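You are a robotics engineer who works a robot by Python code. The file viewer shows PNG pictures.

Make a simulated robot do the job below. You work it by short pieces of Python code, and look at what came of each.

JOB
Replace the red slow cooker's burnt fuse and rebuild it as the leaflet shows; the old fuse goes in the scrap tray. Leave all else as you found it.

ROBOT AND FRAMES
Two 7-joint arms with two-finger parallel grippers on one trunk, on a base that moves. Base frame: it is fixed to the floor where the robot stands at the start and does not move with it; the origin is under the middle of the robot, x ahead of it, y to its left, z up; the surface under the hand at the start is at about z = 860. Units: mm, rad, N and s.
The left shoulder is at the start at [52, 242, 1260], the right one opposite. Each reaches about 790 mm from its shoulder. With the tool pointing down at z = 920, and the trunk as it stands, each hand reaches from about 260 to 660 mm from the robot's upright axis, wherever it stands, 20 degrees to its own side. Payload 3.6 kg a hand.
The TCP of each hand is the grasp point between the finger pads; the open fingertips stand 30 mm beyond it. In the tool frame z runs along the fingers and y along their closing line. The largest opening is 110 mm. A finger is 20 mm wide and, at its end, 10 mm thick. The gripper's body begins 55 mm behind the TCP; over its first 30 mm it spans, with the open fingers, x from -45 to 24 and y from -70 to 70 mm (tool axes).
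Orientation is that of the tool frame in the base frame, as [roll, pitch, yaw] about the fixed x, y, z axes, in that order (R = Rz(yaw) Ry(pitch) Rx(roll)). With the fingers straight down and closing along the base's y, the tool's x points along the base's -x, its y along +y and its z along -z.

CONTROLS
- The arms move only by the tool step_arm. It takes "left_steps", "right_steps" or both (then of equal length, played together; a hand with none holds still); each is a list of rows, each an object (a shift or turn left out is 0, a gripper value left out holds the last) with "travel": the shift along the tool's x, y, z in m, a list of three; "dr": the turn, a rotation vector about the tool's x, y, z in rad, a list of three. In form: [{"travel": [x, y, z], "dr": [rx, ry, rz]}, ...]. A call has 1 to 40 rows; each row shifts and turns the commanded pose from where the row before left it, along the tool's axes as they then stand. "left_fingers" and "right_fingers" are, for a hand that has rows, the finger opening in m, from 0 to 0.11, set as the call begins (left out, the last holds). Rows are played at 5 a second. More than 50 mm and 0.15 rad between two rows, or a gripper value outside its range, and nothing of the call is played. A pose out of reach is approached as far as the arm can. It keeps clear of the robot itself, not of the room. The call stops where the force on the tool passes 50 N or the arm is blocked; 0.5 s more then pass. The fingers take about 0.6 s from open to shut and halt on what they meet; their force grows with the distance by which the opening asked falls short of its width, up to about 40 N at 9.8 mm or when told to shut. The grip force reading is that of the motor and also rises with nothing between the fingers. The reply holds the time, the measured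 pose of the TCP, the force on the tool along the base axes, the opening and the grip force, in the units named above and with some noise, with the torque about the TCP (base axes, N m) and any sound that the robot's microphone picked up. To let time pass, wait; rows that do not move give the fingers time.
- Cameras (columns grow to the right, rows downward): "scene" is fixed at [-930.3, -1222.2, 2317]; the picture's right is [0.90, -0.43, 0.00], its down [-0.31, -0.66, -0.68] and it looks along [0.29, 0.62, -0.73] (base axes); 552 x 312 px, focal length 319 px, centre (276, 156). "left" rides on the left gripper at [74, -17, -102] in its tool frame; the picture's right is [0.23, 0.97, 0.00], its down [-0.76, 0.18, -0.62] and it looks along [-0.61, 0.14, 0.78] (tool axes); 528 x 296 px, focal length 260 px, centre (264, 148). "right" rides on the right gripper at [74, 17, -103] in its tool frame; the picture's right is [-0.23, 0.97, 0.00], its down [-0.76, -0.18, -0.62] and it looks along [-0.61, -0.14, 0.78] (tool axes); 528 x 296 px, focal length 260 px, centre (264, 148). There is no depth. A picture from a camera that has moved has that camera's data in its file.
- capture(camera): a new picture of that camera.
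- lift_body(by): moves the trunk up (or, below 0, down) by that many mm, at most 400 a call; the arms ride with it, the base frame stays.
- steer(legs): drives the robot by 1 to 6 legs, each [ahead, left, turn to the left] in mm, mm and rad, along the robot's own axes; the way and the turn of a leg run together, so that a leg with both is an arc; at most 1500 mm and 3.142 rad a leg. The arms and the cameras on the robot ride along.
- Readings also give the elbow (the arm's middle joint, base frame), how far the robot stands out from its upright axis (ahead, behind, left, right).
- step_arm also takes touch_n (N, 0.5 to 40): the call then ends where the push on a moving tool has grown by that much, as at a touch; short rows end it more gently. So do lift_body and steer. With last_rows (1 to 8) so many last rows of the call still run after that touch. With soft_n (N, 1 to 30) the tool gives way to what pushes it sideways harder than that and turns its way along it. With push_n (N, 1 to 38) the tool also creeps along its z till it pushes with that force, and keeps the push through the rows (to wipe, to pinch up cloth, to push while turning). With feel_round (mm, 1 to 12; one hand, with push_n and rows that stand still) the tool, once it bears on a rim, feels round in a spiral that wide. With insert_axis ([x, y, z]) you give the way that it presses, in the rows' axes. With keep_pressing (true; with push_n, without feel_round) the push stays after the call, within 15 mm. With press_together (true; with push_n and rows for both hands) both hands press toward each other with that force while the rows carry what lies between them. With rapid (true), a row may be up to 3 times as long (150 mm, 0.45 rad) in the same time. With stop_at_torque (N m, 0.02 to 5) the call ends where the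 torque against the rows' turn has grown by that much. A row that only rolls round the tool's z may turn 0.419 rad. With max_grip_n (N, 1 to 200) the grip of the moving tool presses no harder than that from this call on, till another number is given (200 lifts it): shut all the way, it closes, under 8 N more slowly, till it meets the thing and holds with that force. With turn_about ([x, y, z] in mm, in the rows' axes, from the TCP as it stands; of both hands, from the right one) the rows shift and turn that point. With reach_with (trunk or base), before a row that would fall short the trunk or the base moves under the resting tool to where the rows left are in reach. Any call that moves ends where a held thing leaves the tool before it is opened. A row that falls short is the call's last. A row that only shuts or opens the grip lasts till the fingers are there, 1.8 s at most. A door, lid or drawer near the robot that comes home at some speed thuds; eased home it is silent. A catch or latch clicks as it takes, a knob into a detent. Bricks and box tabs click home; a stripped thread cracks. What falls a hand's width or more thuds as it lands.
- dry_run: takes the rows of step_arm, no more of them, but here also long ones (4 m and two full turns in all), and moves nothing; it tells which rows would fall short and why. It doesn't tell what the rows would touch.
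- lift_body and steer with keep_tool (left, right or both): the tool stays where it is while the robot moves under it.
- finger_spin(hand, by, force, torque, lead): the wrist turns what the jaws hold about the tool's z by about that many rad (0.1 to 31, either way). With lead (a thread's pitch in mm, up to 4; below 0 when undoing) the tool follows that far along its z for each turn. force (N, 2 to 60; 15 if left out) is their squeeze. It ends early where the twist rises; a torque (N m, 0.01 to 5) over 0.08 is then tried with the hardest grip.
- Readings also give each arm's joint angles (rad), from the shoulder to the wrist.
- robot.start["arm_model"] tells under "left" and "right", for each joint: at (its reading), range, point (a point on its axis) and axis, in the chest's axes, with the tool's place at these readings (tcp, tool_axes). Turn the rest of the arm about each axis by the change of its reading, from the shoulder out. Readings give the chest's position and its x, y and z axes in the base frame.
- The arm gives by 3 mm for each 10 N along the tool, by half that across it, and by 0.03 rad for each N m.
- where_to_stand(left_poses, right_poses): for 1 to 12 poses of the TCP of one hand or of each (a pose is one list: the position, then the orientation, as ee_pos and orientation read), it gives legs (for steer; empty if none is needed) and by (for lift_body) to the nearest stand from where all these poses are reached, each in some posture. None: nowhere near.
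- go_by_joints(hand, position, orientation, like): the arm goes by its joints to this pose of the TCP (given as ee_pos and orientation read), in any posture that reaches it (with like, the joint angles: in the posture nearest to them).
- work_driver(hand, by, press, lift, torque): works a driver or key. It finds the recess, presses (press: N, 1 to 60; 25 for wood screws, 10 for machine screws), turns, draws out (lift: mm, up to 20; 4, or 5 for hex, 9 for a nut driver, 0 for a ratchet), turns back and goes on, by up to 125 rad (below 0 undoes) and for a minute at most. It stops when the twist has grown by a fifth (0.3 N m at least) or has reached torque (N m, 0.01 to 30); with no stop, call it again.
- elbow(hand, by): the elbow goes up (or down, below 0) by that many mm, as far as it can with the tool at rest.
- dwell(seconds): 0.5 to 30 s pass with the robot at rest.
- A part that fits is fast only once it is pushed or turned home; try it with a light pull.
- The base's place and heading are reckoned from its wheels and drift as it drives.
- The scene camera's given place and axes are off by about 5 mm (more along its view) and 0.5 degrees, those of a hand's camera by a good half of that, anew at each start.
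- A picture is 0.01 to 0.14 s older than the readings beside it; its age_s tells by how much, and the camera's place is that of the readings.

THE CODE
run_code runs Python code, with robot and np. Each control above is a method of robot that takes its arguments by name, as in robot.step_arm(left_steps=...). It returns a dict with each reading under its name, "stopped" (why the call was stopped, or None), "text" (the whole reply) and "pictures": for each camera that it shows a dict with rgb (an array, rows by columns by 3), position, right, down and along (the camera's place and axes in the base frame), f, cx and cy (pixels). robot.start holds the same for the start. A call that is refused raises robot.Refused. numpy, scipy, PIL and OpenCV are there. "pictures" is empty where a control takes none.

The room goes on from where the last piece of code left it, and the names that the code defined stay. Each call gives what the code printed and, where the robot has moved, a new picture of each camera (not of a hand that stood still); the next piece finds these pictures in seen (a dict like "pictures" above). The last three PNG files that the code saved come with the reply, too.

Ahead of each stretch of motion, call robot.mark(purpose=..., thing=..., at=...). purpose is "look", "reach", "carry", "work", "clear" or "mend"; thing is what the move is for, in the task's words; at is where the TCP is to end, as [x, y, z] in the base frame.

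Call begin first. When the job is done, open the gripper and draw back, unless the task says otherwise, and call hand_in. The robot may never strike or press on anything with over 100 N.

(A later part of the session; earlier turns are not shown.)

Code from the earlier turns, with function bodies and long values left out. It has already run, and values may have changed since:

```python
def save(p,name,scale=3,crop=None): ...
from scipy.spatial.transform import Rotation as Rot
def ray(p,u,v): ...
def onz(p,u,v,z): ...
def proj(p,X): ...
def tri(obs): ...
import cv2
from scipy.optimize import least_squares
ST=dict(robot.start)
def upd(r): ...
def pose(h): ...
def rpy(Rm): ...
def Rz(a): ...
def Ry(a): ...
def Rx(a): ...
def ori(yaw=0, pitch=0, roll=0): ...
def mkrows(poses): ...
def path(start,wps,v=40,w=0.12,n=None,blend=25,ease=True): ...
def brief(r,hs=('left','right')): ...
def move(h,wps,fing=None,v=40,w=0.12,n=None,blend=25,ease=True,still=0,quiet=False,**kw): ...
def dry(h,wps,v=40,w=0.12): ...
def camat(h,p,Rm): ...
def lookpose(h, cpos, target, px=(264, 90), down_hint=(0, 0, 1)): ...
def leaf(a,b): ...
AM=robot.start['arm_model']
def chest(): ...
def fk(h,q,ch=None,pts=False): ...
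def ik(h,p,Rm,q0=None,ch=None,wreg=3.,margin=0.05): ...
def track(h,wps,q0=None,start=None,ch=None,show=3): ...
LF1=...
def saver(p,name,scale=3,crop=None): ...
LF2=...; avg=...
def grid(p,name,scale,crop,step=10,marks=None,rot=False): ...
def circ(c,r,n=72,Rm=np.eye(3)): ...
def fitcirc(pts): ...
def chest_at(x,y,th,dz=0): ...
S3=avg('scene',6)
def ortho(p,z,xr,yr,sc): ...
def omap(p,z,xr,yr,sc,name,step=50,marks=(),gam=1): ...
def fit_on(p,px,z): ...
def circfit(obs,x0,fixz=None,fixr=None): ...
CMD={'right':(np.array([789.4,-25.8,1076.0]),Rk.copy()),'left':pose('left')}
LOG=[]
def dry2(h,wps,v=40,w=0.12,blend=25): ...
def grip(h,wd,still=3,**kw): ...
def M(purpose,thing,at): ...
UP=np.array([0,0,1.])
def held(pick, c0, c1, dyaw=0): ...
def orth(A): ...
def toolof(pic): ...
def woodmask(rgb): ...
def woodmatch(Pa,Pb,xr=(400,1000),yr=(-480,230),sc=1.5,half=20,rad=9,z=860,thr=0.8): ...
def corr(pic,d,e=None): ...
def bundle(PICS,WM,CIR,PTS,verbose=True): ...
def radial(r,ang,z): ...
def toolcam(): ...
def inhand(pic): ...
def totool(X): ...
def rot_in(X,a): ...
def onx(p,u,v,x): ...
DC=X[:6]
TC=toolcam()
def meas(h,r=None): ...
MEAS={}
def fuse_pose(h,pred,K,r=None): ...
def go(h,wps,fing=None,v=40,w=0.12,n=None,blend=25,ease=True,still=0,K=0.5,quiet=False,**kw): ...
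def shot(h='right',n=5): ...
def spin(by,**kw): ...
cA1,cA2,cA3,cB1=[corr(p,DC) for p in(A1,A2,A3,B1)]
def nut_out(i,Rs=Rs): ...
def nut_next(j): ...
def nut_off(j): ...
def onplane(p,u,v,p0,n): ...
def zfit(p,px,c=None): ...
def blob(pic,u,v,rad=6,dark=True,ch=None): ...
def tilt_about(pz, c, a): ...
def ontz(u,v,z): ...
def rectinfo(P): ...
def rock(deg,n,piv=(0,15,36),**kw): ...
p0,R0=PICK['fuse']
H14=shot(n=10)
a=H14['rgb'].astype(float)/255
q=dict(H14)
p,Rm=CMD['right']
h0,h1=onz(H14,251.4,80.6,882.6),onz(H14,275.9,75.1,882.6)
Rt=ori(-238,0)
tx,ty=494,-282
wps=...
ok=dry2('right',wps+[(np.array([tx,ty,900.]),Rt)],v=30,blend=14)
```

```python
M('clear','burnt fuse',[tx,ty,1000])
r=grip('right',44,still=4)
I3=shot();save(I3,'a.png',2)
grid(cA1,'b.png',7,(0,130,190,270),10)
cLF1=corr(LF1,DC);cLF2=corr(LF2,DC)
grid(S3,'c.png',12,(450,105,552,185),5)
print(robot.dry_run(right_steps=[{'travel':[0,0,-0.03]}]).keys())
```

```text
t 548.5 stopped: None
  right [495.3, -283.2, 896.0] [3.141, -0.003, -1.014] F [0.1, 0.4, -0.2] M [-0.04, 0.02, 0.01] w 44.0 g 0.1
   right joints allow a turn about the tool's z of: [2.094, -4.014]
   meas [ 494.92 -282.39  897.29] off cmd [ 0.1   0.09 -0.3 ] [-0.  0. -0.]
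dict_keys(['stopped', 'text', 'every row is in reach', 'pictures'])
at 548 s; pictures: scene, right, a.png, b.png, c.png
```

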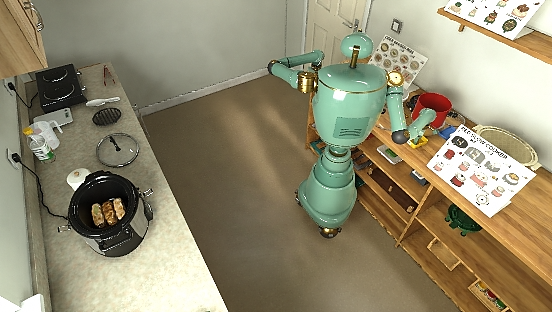

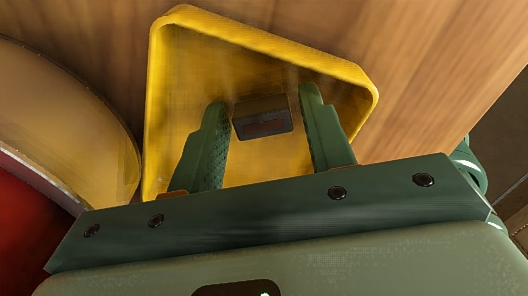

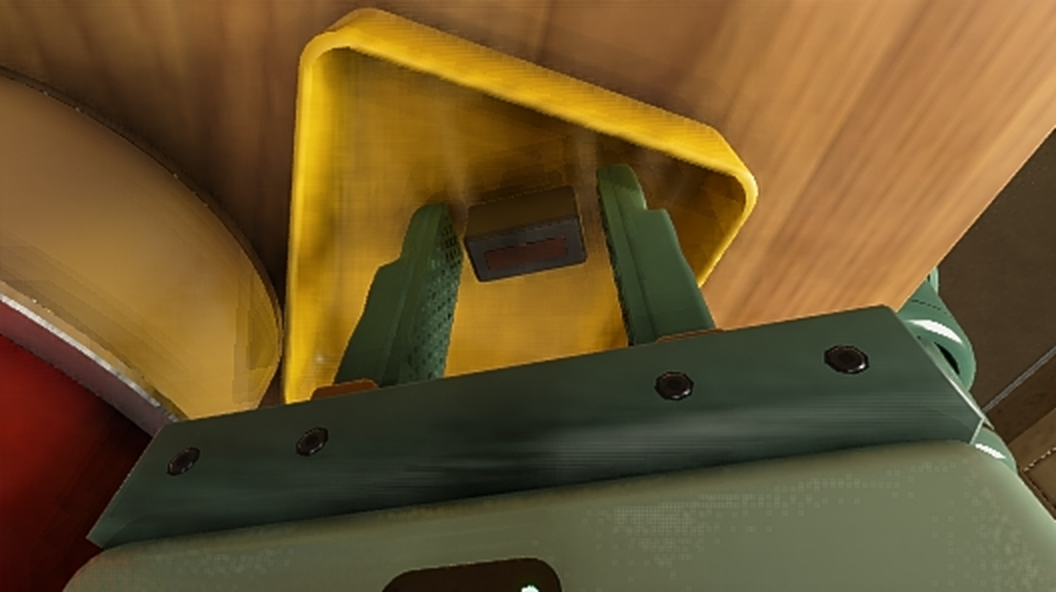

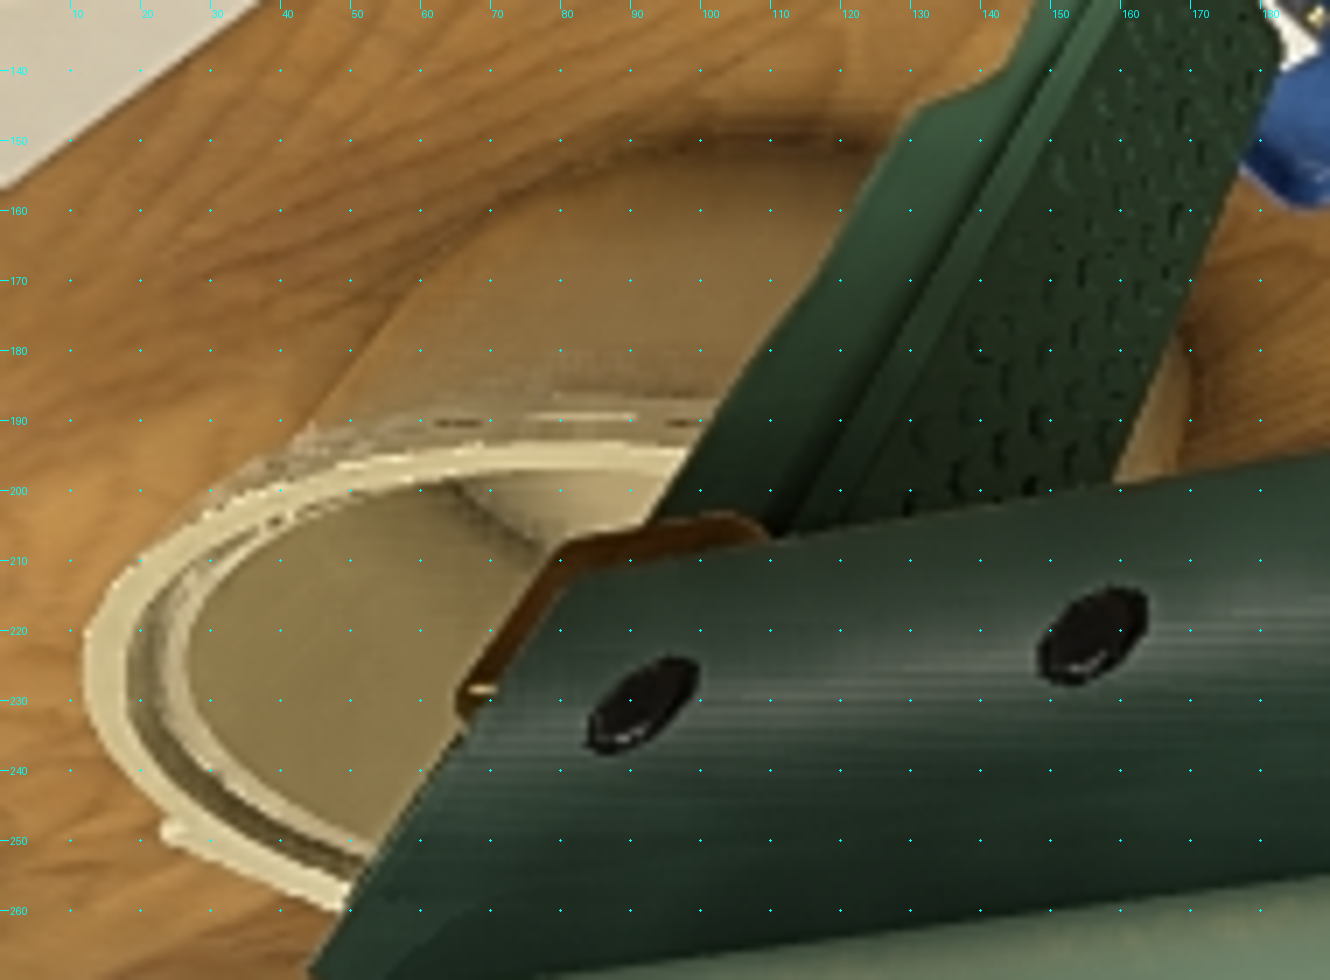

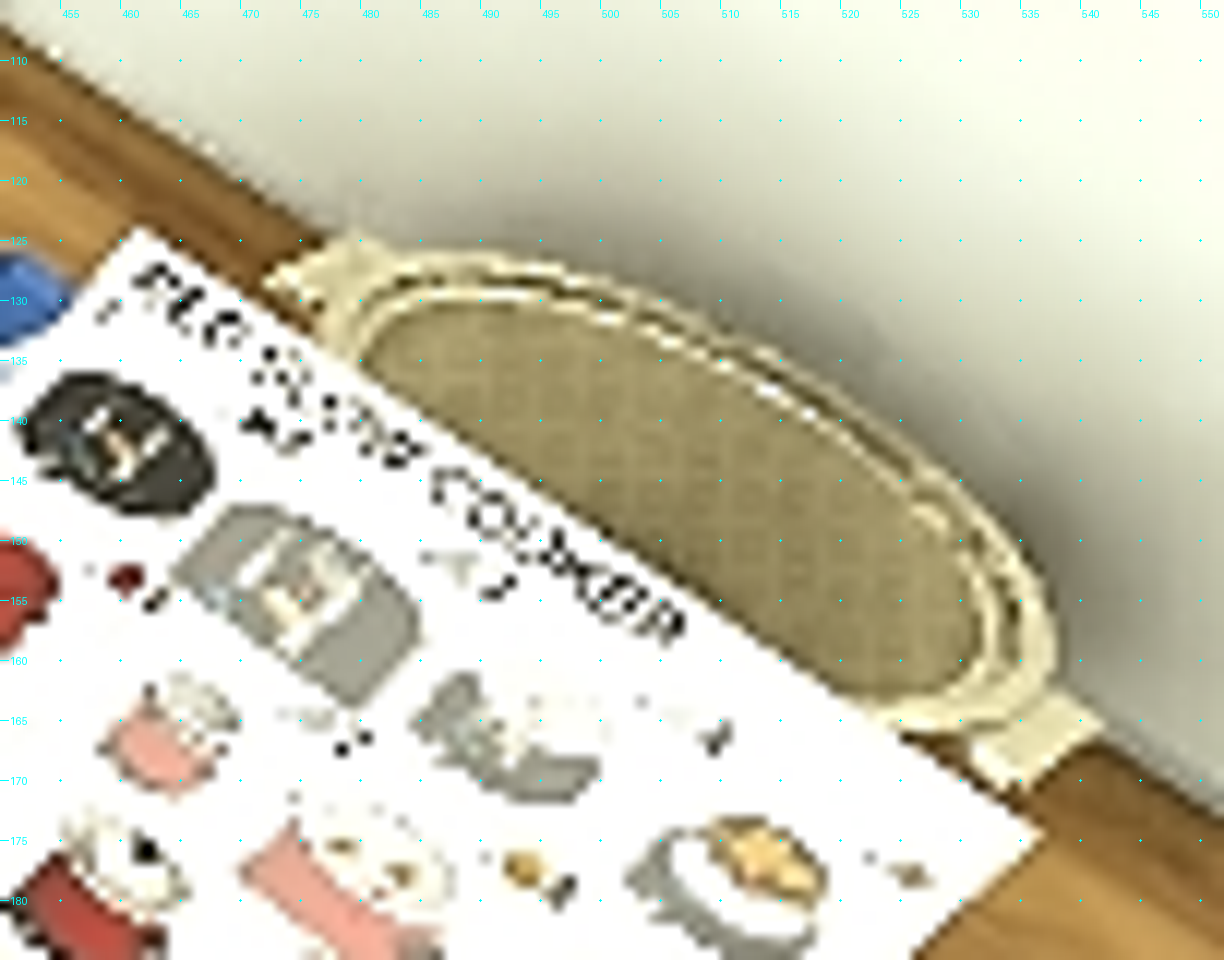

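```python
import inspect
print(CMD.keys(), MEAS.keys())
print(CMD['left'] if 'left' in CMD else None)
print('TC',TC); print('DC',DC)
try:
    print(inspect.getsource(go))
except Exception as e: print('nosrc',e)
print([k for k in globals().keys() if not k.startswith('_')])
s=avg('scene',5); save(s,'s0.png',scale=3)
p=shot('right',3); save(p,'r0.png',scale=2)
```

```text
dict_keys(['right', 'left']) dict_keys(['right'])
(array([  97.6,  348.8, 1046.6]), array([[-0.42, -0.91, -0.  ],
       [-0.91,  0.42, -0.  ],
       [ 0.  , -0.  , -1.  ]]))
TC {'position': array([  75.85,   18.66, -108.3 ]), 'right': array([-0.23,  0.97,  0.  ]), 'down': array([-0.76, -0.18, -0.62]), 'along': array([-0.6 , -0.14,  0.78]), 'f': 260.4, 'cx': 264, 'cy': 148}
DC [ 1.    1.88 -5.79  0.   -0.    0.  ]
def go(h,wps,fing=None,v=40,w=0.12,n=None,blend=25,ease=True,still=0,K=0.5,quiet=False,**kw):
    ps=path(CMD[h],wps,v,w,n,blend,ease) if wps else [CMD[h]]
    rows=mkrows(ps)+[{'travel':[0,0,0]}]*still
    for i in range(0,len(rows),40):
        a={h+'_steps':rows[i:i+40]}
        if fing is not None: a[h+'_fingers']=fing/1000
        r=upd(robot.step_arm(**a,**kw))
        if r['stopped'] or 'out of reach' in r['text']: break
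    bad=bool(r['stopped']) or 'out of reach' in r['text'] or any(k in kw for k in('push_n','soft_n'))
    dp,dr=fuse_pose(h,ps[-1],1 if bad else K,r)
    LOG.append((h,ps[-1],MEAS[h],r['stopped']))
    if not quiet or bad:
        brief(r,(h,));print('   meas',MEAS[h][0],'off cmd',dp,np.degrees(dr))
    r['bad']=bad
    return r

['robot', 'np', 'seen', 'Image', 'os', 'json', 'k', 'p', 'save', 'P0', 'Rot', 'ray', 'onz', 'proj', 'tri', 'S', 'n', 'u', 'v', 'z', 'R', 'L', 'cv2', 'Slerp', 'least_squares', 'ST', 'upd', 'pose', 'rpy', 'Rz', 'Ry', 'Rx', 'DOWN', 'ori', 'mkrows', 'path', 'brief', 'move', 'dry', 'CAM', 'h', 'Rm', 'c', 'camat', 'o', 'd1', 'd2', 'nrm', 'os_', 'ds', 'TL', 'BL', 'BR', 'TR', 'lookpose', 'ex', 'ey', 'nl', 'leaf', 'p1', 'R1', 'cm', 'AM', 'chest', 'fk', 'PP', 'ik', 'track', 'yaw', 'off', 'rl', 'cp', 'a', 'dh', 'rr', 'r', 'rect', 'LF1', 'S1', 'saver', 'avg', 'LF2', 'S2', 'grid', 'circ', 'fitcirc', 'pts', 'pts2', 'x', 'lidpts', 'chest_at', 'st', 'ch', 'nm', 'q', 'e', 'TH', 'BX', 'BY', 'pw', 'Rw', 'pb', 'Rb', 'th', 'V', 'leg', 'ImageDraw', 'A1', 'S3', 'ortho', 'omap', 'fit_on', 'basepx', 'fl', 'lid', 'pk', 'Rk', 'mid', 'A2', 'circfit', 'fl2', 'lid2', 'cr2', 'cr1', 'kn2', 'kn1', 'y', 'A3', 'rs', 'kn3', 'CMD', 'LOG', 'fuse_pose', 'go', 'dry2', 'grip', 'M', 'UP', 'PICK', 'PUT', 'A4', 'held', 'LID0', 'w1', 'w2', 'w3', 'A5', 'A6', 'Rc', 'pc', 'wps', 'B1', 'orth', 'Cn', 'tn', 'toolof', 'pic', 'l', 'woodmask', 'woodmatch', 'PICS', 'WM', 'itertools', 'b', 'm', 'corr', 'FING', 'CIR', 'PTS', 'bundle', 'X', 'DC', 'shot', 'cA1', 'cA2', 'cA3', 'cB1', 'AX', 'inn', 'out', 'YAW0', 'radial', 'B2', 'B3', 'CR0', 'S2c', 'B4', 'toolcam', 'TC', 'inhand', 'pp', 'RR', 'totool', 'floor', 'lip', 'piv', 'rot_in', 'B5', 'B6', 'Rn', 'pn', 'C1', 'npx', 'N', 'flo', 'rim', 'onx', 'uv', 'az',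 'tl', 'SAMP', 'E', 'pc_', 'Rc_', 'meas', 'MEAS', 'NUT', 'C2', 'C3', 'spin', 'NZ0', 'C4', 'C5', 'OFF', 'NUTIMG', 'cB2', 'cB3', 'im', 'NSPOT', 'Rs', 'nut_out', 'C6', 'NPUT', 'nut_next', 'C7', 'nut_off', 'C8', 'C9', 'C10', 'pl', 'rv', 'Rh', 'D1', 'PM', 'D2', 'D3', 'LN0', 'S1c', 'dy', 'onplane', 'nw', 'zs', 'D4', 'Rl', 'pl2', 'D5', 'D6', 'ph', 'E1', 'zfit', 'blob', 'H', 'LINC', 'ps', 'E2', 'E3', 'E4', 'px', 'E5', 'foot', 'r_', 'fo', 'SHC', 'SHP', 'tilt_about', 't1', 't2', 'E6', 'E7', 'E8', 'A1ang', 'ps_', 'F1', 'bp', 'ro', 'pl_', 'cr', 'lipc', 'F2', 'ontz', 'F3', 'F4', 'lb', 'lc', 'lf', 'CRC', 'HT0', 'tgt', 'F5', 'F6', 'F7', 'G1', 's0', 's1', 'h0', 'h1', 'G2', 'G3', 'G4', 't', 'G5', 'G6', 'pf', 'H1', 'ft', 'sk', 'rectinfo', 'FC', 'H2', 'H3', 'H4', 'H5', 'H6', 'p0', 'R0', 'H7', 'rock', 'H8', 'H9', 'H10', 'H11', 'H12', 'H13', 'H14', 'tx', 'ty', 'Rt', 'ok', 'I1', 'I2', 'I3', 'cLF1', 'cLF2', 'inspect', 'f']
at 548 s; pictures: s0.png, r0.png
```

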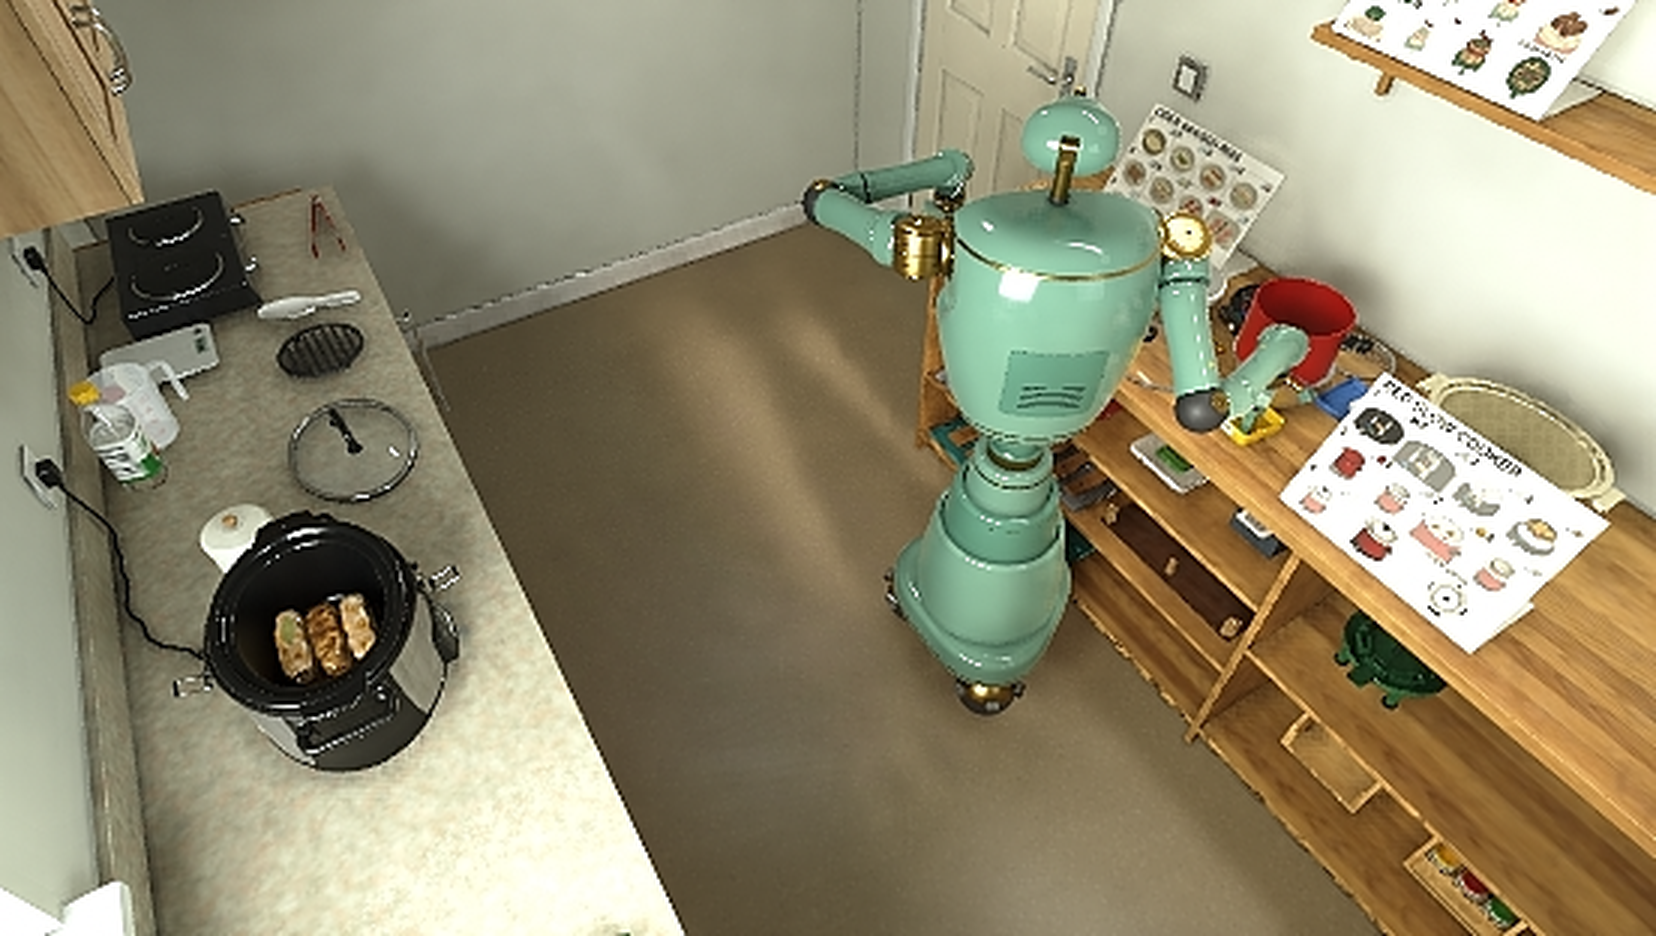

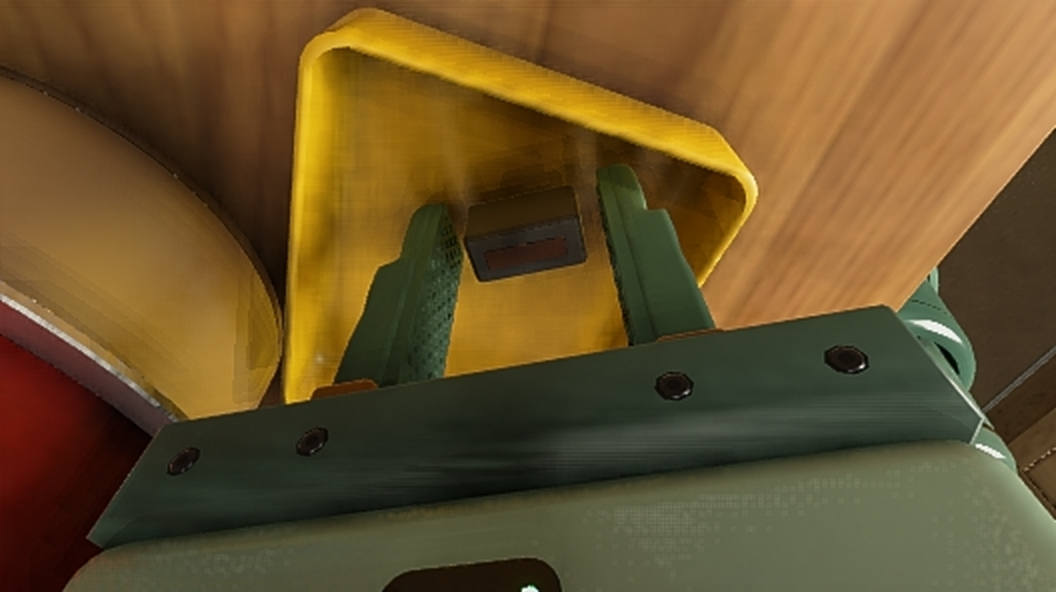

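```python
NF=np.array([752,-339,870.])
for k,v_ in list(globals().items()):
    if isinstance(v_,dict) and 'rgb' in v_ and 'position' in v_:
        try:
            uv=proj(v_,NF); d=NF-np.array(v_['position'])
            if d@np.array(v_['along'])>0 and 0<uv[0]<528 and 0<uv[1]<296: print(k,np.round(uv),np.round(v_['position']),round(np.linalg.norm(d)))
        except Exception as e: pass
```

```text
S [450. 137.] [ -930. -1222.  2317.] 2388
R [214. 258.] [ 310. -138. 1130.] 551
LF1 [367. 138.] [ 292. -406. 1162.] 550
S1 [450. 137.] [ -930. -1222.  2317.] 2388
S2 [450. 137.] [ -930. -1222.  2317.] 2388
A1 [180. 131.] [ 529.  -58. 1289.] 551
S3 [450. 137.] [ -930. -1222.  2317.] 2388
A2 [505.  68.] [ 817.  -46. 1272.] 501
A5 [351. 231.] [ 915. -219. 1146.] 343
cA1 [181. 131.] [ 527.  -56. 1294.] 557
cA2 [501.  68.] [ 816.  -48. 1278.] 505
C10 [436. 291.] [ 630.   14. 1003.] 396
cLF1 [366. 138.] [ 288. -404. 1167.] 555
s [450. 137.] [ -930. -1222.  2317.] 2388
at 548 s; pictures: none, as the robot has not moved
```

```python
grid(cLF1,'a.png',5,(290,80,480,220),step=20,marks=[NF])
grid(cA1,'b.png',5,(100,70,290,210),step=20,marks=[NF])
grid(cA2,'c.png',5,(380,0,528,160),step=20,marks=[NF])
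```

```text
at 548 s; pictures: a.png, b.png, c.png
```

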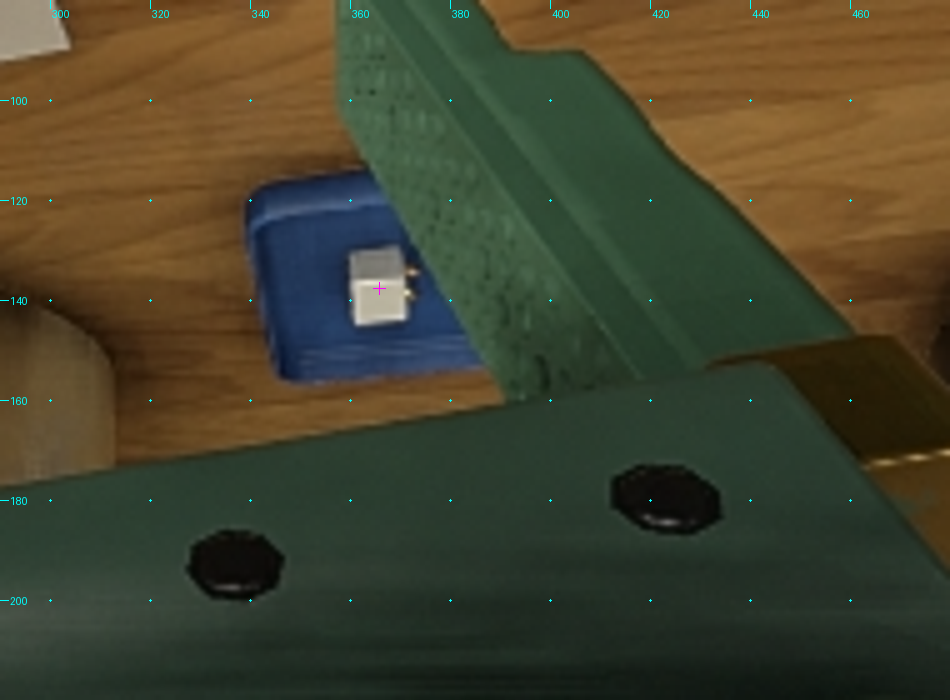

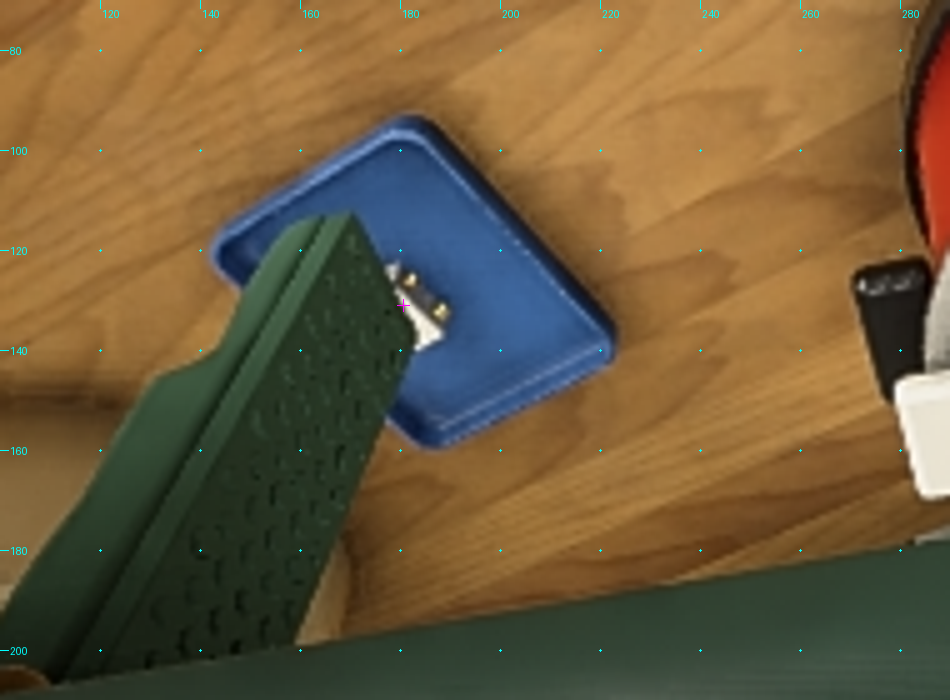

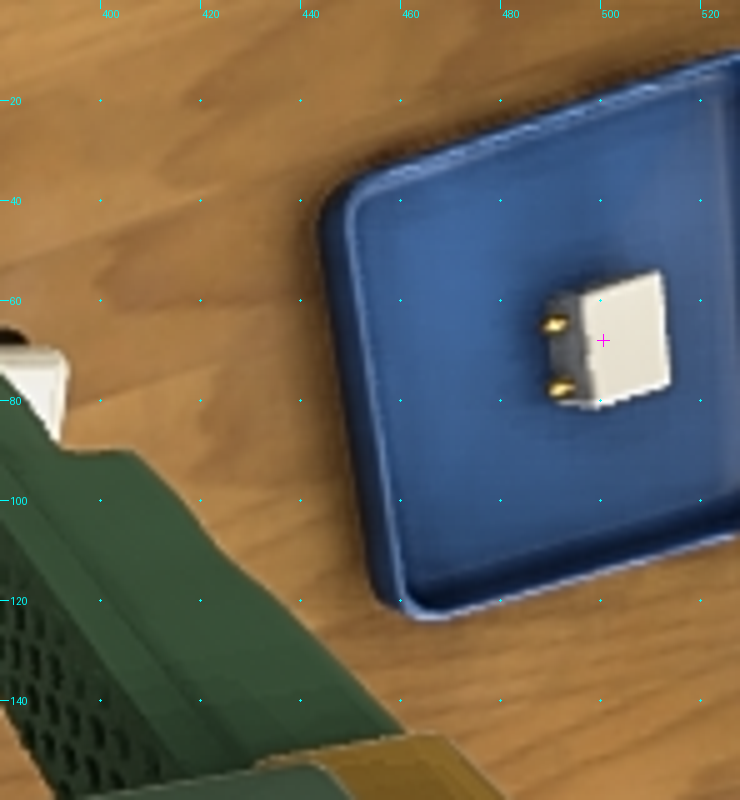

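```python
np.set_printoptions(precision=2,suppress=True,linewidth=200)
print(ST['right_joint angles'],AM['right']['range'])
print(chest())
LEAN=20
Rp=ori(-85,-LEAN); print(Rp)
NF=np.array([752,-339,870.])
pp_=NF-27.5*Rp[:,2]; print('pick',pp_)
pre=pp_-Rp[:,2]*150; print('pre',pre)
q0=np.array(ST['right_joint angles'])
up=(CMD['right'][0]+[0,0,200],CMD['right'][1])
print('track by rows'); q1=track('right',[up,(np.array([620,-340,1130.]),ori(-150,-10)),(pre+[0,15,50],Rp),(pre,Rp),(pp_,Rp)],show=3)
for like in ([1.7,1.8,-1.7,1.6,-2.2,1.8,0],[1.2,1.0,-1.2,1.5,-2.2,1.8,-1],[0,0.8,0,1.5,-2.2,1.8,-1],[-0.98,-0.5,1.11,1.5,-2.5,1.92,-1]):
    q,e,a=ik('right',pp_,Rp,like); print(q,round(e,1),round(a,3),np.round(fk('right',q,None,True)[2]).tolist())
```

```text
[-0.979, -0.021, 1.103, 2.279, -2.878, 1.923, 0.77] [[-1.15192, 2.96706], [-0.40143, 2.56563], [-2.56563, 2.56563], [0.03491, 2.51327], [-2.86234, 2.86234], [-2.86234, 2.86234], [-3.00197, 3.00197]]
(array([  83.3,  -33.8, 1268.9]), array([[ 0.41, -0.91,  0.04],
       [ 0.91,  0.42,  0.08],
       [-0.08,  0.  ,  1.  ]]))
[[-0.08  1.   -0.03]
 [ 0.94  0.09  0.34]
 [ 0.34  0.   -0.94]]
pick [ 752.82 -348.37  895.84]
pre [ 757.29 -399.48 1036.8 ]
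track by rows
0 [ 495.3 -283.2  896. ] [-1.04  0.01  1.06  2.27 -2.81  1.84  0.86] 0.0 0.0 elbow [ 224.14 -378.81 1119.44]
3 [ 495.1  -282.89  982.6 ] [-1.1   0.04  1.32  2.43 -2.73  2.12  0.77] 0.0 0.0 elbow [ 228.79 -392.67 1144.02]
6 [ 498.54 -284.19 1097.26] [-1.1   0.18  1.77  2.46 -2.81  2.76  0.37] 3.6 0.008 elbow [ 271.37 -408.23 1159.72]
9 [ 527.25 -297.38 1105.99] [-1.1   0.24  1.8   2.39 -2.8   2.71  0.02] 0.0 0.0 elbow [ 287.59 -410.88 1162.17]
12 [ 555.96 -310.57 1113.42] [-1.1   0.29  1.81  2.29 -2.77  2.64 -0.33] 0.0 0.0 elbow [ 304.31 -412.68 1164.85]
15 [ 584.67 -323.77 1120.85] [-1.1   0.35  1.83  2.17 -2.73  2.57 -0.69] 0.0 0.0 elbow [ 321.88 -413.63 1167.98]
18 [ 613.38 -336.96 1128.29] [-1.1   0.41  1.85  2.04 -2.7   2.53 -1.07] 0.0 0.0 elbow [ 341.82 -413.53 1171.89]
21 [ 652.7  -350.59 1119.71] [-1.1   0.5   1.82  1.82 -2.6   2.41 -1.44] 0.0 0.0 elbow [ 369.16 -410.87 1176.46]
24 [ 695.12 -364.34 1106.36] [-1.1   0.63  1.78  1.54 -2.55  2.36 -1.87] 0.0 0.0 elbow [ 408.51 -402.84 1184.79]
27 [ 737.55 -378.08 1093.01] [-1.1   0.82  1.74  1.17 -2.57  2.39 -2.4 ] 0.0 0.0 elbow [ 460.53 -383.68 1199.66]
30 [ 756.57 -391.28 1014.21] [-0.92  0.9   1.58  0.87 -2.61  2.25 -2.68] 0.0 0.0 elbow [ 490.73 -356.76 1176.25]
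33 [ 753.29 -353.73  910.64] [-0.61  0.81  1.37  0.87 -2.67  2.05 -2.58] 0.0 0.0 elbow [ 485.21 -327.51 1114.3 ]
34 [ 752.82 -348.37  895.84] [-0.57  0.8   1.35  0.86 -2.68  2.02 -2.57] 0.0 0.0 elbow [ 485.68 -321.75 1107.18]
[ 2.19  2.23 -2.14  0.86 -1.87  1.61 -2.35] 0.2 0.001 [[249.0, -88.0, 1267.0], [311.0, -117.0, 1267.0], [358.0, -192.0, 1238.0], [490.0, -353.0, 1166.0], [573.0, -391.0, 1134.0], [758.0, -413.0, 1074.0], [757.0, -394.0, 1023.0]]
[ 0.76  1.64 -2.52  0.86  0.28  1.27 -2.92] 0.7 0.001 [[249.0, -88.0, 1267.0], [311.0, -117.0, 1267.0], [394.0, -159.0, 1273.0], [586.0, -266.0, 1256.0], [656.0, -316.0, 1211.0], [758.0, -412.0, 1075.0], [757.0, -394.0, 1023.0]]
[-0.89  0.88  1.06  0.86 -2.    1.68 -2.37] 0.1 0.0 [[249.0, -88.0, 1267.0], [311.0, -117.0, 1267.0], [357.0, -191.0, 1234.0], [488.0, -350.0, 1155.0], [571.0, -389.0, 1124.0], [758.0, -413.0, 1074.0], [757.0, -394.0, 1023.0]]
[-0.77  0.85  1.16  0.86 -2.24  1.8  -2.42] 0.2 0.0 [[249.0, -88.0, 1267.0], [311.0, -117.0, 1267.0], [355.0, -188.0, 1227.0], [484.0, -343.0, 1136.0], [568.0, -383.0, 1108.0], [758.0, -413.0, 1074.0], [757.0, -394.0, 1023.0]]
at 548 s; pictures: none, as the robot has not moved
```

```python
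def segd(a,b,c,d):
    t=np.linspace(0,1,60)[:,None];A=a+t*(b-a);B=c+t*(d-c)
    return np.min(np.linalg.norm(A[:,None]-B[None],axis=2))
LE0,LE1=np.array([424,-461,865.]),np.array([581,-447,1133.])
def ikj(h,p,Rm,q0,j,val):
    rg=np.array(AM[h]['range'])
    def f(q):
        a,B=fk(h,q);return np.r_[a-p,300*Rot.from_matrix(B.T@Rm).as_rotvec(),300*(q[j]-val)]
    s=least_squares(f,np.clip(q0,rg[:,0]+.01,rg[:,1]-.01),bounds=(rg[:,0],rg[:,1]));return s.x,np.linalg.norm(f(s.x))
for lean in (10,15,20):
    Rp=ori(-85,-lean);pp_=NF-27.5*Rp[:,2]
    for j1 in (-1.12,-0.9,-0.6,-0.3):
        q,e=ikj('right',pp_,Rp,np.array([-0.77,0.85,1.16,0.86,-2.24,1.8,-2.42]),0,j1)
        P_=fk('right',q,None,True)[2]
        print(lean,q,round(e,1),'elbow',P_[3],'fore',P_[4],'leaf dist',round(segd(P_[3],P_[4],LE0,LE1)),round(segd(P_[4],P_[5],LE0,LE1)),'handle',round(segd(P_[4],P_[5],np.array([705,-307,1045.]),np.array([662,-321,1045.]))))
print(AM['right']['at'],AM['left']['at'],ST['left_joint angles'])
print(LOG[-1][0], len(LOG))
```

```text
10 [-1.12  0.92  0.97  1.07 -1.84  1.43 -2.07] 0.0 elbow [ 486.38 -364.94 1190.85] fore [ 573.37 -388.45 1155.79] leaf dist 63 62 handle 90
10 [-0.9   0.83  1.09  1.07 -2.22  1.66 -2.16] 0.0 elbow [ 474.12 -357.5  1150.61] fore [ 563.41 -382.41 1123.12] leaf dist 66 65 handle 81
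10 [-0.6   0.75  1.28  1.07 -2.76  1.97 -2.39] 0.0 elbow [ 470.25 -328.14 1099.59] fore [ 560.26 -358.57 1081.69] leaf dist 91 91 handle 60
10 [-0.36  0.98  1.24  0.54 -2.86  1.89 -2.59] 46.9 elbow [ 536.9  -281.71 1125.99] fore [ 614.88 -326.86 1090.93] leaf dist 131 131 handle 44
15 [-1.12  0.94  0.93  0.97 -1.69  1.44 -2.19] 0.0 elbow [ 492.08 -361.2  1192.1 ] fore [ 576.58 -391.86 1156.48] leaf dist 60 58 handle 100
15 [-0.9   0.85  1.08  0.97 -2.1   1.66 -2.26] 0.0 elbow [ 479.67 -354.97 1153.34] fore [ 566.26 -386.68 1124.25] leaf dist 62 60 handle 90
15 [-0.6   0.77  1.31  0.97 -2.69  1.98 -2.47] 0.0 elbow [ 476.47 -327.3  1104.63] fore [ 563.59 -363.66 1083.74] leaf dist 86 86 handle 69
15 [-0.3   1.2   0.85  0.03 -2.36  1.76 -2.8 ] 36.5 elbow [ 575.34 -256.47 1173.27] fore [ 632.95 -321.71 1131.15] leaf dist 136 134 handle 75
20 [-1.12  0.98  0.85  0.86 -1.51  1.45 -2.33] 0.0 elbow [ 501.4  -354.63 1194.02] fore [ 582.44 -393.01 1157.86] leaf dist 59 58 handle 108
20 [-0.9   0.89  1.04  0.86 -1.97  1.67 -2.36] 0.0 elbow [ 488.2  -350.6  1157.26] fore [ 571.05 -389.53 1126.15] leaf dist 58 57 handle 97
20 [-0.6   0.81  1.32  0.86 -2.61  1.98 -2.55] 0.0 elbow [ 484.98 -325.57 1111.4 ] fore [ 568.27 -367.94 1086.58] leaf dist 82 81 handle 77
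20 [-0.31  1.18  1.41  0.03 -2.86  1.82 -2.86] 26.6 elbow [ 570.49 -269.43 1180.15] fore [ 628.8  -325.44 1127.13] leaf dist 131 129 handle 73
[1.69978, 0.72658, -1.76278, 2.1218, -2.14833, 1.69751, -2.26107] [1.42367, 0.70511, -1.38108, 2.11185, 2.14641, -2.08968, 2.09352] [1.391, 0.702, -1.368, 2.103, 2.128, -2.096, 2.087]
right 90
at 548 s; pictures: none, as the robot has not moved
```

```python
LEAN=15
Rp=ori(-85,-LEAN);pp_=NF-27.5*Rp[:,2]
p0,R0=CMD['right']
pre=pp_-Rp[:,2]*140
wA=[(p0+[0,0,45],R0),(p0+[-6,-4,150],R0),(np.array([520,-305,1105.]),ori(-222,-2)),(np.array([630,-345,1118.]),ori(-150,-8)),(np.array([742,-385,1105.]),ori(-92,-14)),(pre,Rp)]
print(pre, dry2('right',wA))
q=track('right',wA,show=4)
```

```text
[ 755.78 -382.19 1031.79] True
0 [ 495.3 -283.2  896. ] [-1.04  0.01  1.06  2.27 -2.81  1.84  0.86] 0.0 0.0 elbow [ 224.14 -378.81 1119.44]
4 [ 490.39 -285.44 1020.26] [-1.1   0.04  1.47  2.46 -2.71  2.29  0.67] 2.5 0.005 elbow [ 231.2  -395.2  1148.19]
8 [ 530.65 -308.87 1106.26] [-1.1   0.23  1.79  2.36 -2.81  2.7  -0.02] 2.8 0.017 elbow [ 284.62 -410.47 1161.74]
12 [ 571.37 -323.68 1111.07] [-1.1   0.32  1.8   2.21 -2.8   2.63 -0.5 ] 0.0 0.0 elbow [ 314.6  -413.14 1166.01]
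16 [ 612.1  -338.49 1115.88] [-1.1   0.41  1.81  2.04 -2.74  2.54 -0.96] 0.0 0.0 elbow [ 342.07 -413.14 1170.75]
20 [ 658.8  -355.29 1114.66] [-1.1   0.53  1.8   1.79 -2.68  2.45 -1.46] 0.0 0.0 elbow [ 378.2  -409.4  1177.91]
24 [ 710.18 -373.64 1108.69] [-1.1   0.7   1.78  1.45 -2.67  2.44 -2.07] 0.0 0.0 elbow [ 429.29 -396.62 1190.81]
28 [ 752.9  -382.77 1047.07] [-0.98  0.86  1.64  1.07 -2.69  2.33 -2.56] 0.0 0.0 elbow [ 477.96 -367.37 1180.69]
29 [ 755.78 -382.19 1031.79] [-0.94  0.87  1.6   1.03 -2.68  2.29 -2.59] 0.0 0.0 elbow [ 481.6  -362.83 1174.93]
at 548 s; pictures: scene
```

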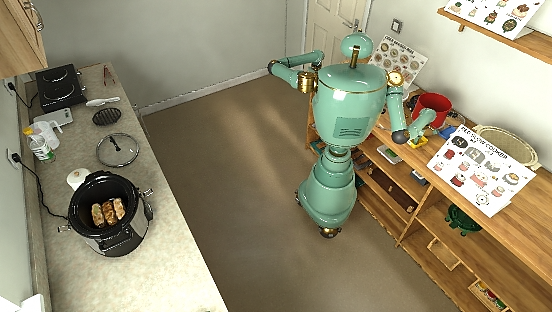

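```python
M('clear','old fuse in the scrap tray',wA[1][0])
r=go('right',wA[:2],fing=46,v=35,quiet=True)
if not r['bad']:
    J0=shot('right',2)
    M('reach','new fuse',pp_)
    r=go('right',wA[2:],v=42,w=0.14,still=2)
    print(ST['right_joint angles'],ST.get('right_elbow'))
    J1=shot('right',5);save(J0,'a.png',2);grid(J1,'b.png',3,(0,0,528,296),step=20,marks=[NF])
```

```text
t 554.9 stopped: None
  right [754.3, -383.4, 1032.5] [3.137, -0.261, 1.658] F [-0.5, -0.4, -0.6] M [0.0, 0.01, 0.02] w 45.6 g 0.1
   right joints allow a turn about the tool's z of: [5.585, -0.524]
   meas [ 754.49 -383.69 1032.97] off cmd [-1.29 -1.5   1.18] [-0.15 -0.03 -0.02]
[-1.014, 0.866, 1.593, 1.044, -2.573, 2.243, -2.545] [477.4, -366.5, 1179.9]
at 555 s; pictures: scene, right, a.png, b.png
```

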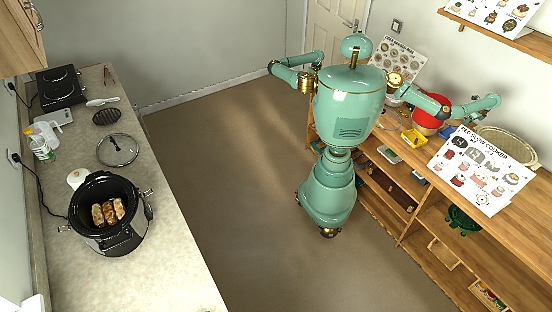

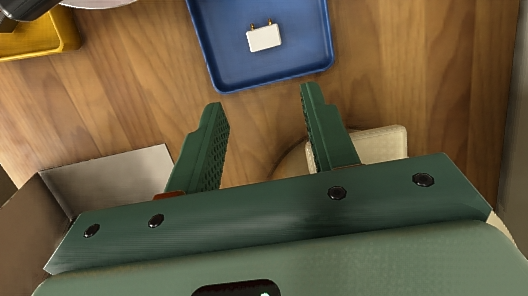

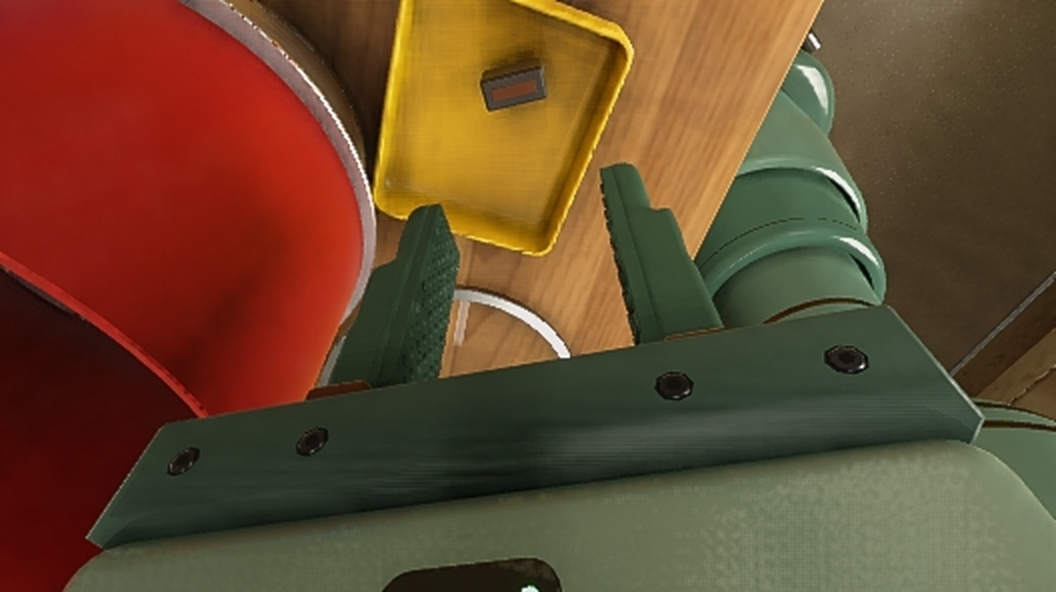

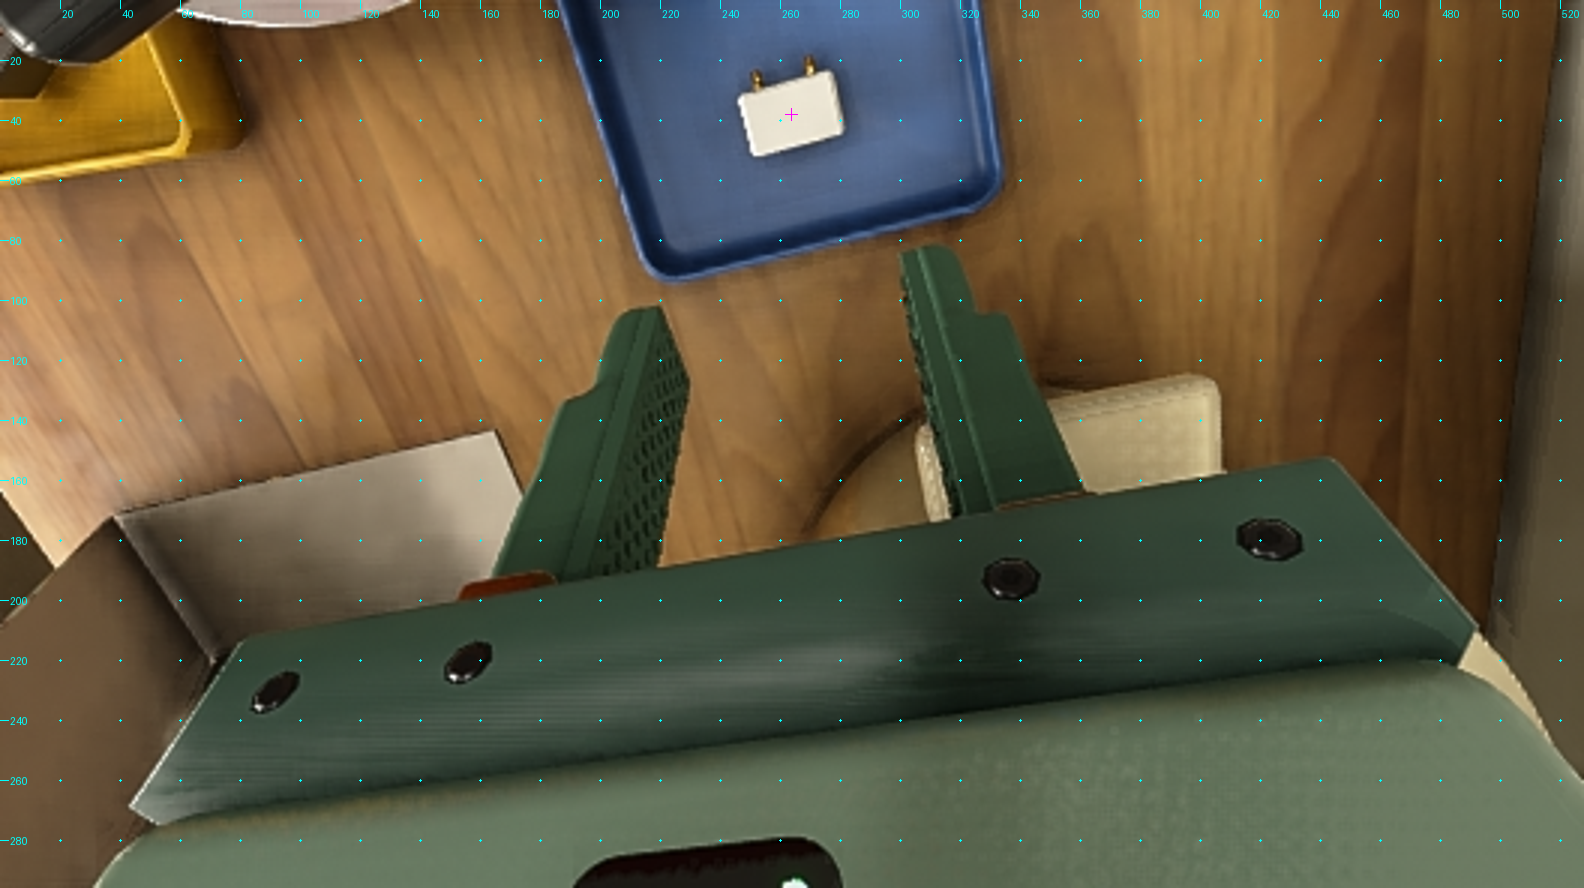

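```python
grid(J1,'a.png',14,(235,8,295,62),step=5)
a=np.asarray(J1['rgb']).astype(float)
msk=((a[...,0]>190)&(a[...,1]>185)&(a[...,2]>175));sub=np.zeros_like(msk);sub[15:58,238:290]=msk[15:58,238:290]
vv,uu=np.nonzero(sub)
for zt in (875,877,879):
    P_=np.array([onz(J1,u+.5,v+.5,zt) for u,v in zip(uu,vv)])
    print(zt,cv2.minAreaRect(P_[:,:2].astype(np.float32)))
for z in (940,960,980,1000):
    print(z,[np.round(onz(J1,u,v,z)) for u,v in ((405,127),(306,142),(352,131))])
print('tray',[np.round(onz(J1,u,v,877)) for u,v in ((216,92),(333,65))])
for z in (1030,1045): print('shell handle',z,[np.round(onz(J1,u,v,z)) for u,v in ((15,20),(35,21),(58,2))])
grid(cA1,'b.png',4,(0,90,230,260),step=20,marks=[onz(J1,405,127,z) for z in (940,960,980,1000)]+[onz(J1,306,142,z) for z in (940,960,980,1000)])
s=avg('scene',5);grid(s,'c.png',8,(400,80,552,180),step=20,marks=[onz(J1,405,127,z) for z in (940,960,980,1000)]+[onz(J1,306,142,z) for z in (940,960,980,1000)]+[LE0,LE1])
```

```text
875 ((751.9849853515625, -338.1336669921875), (31.82948875427246, 21.078744888305664), 6.322007179260254)
877 ((752.1044311523438, -338.1253967285156), (31.603961944580078, 20.92935562133789), 6.322062015533447)
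879 ((752.223876953125, -338.11712646484375), (31.378419876098633, 20.78000831604004), 6.322006702423096)
940 [array([ 866., -424.,  940.]), array([ 782., -428.,  940.]), array([ 822., -422.,  940.])]
960 [array([ 857., -416.,  960.]), array([ 781., -420.,  960.]), array([ 817., -415.,  960.])]
980 [array([ 848., -408.,  980.]), array([ 779., -411.,  980.]), array([ 812., -407.,  980.])]
1000 [array([ 839., -400., 1000.]), array([ 778., -403., 1000.]), array([ 807., -399., 1000.])]
tray [array([ 693., -385.,  877.]), array([ 819., -373.,  877.])]
shell handle 1030 [array([ 648., -315., 1030.]), array([ 658., -316., 1030.]), array([ 672., -311., 1030.])]
shell handle 1045 [array([ 662., -317., 1045.]), array([ 671., -319., 1045.]), array([ 684., -314., 1045.])]
at 555 s; pictures: a.png, b.png, c.png
```

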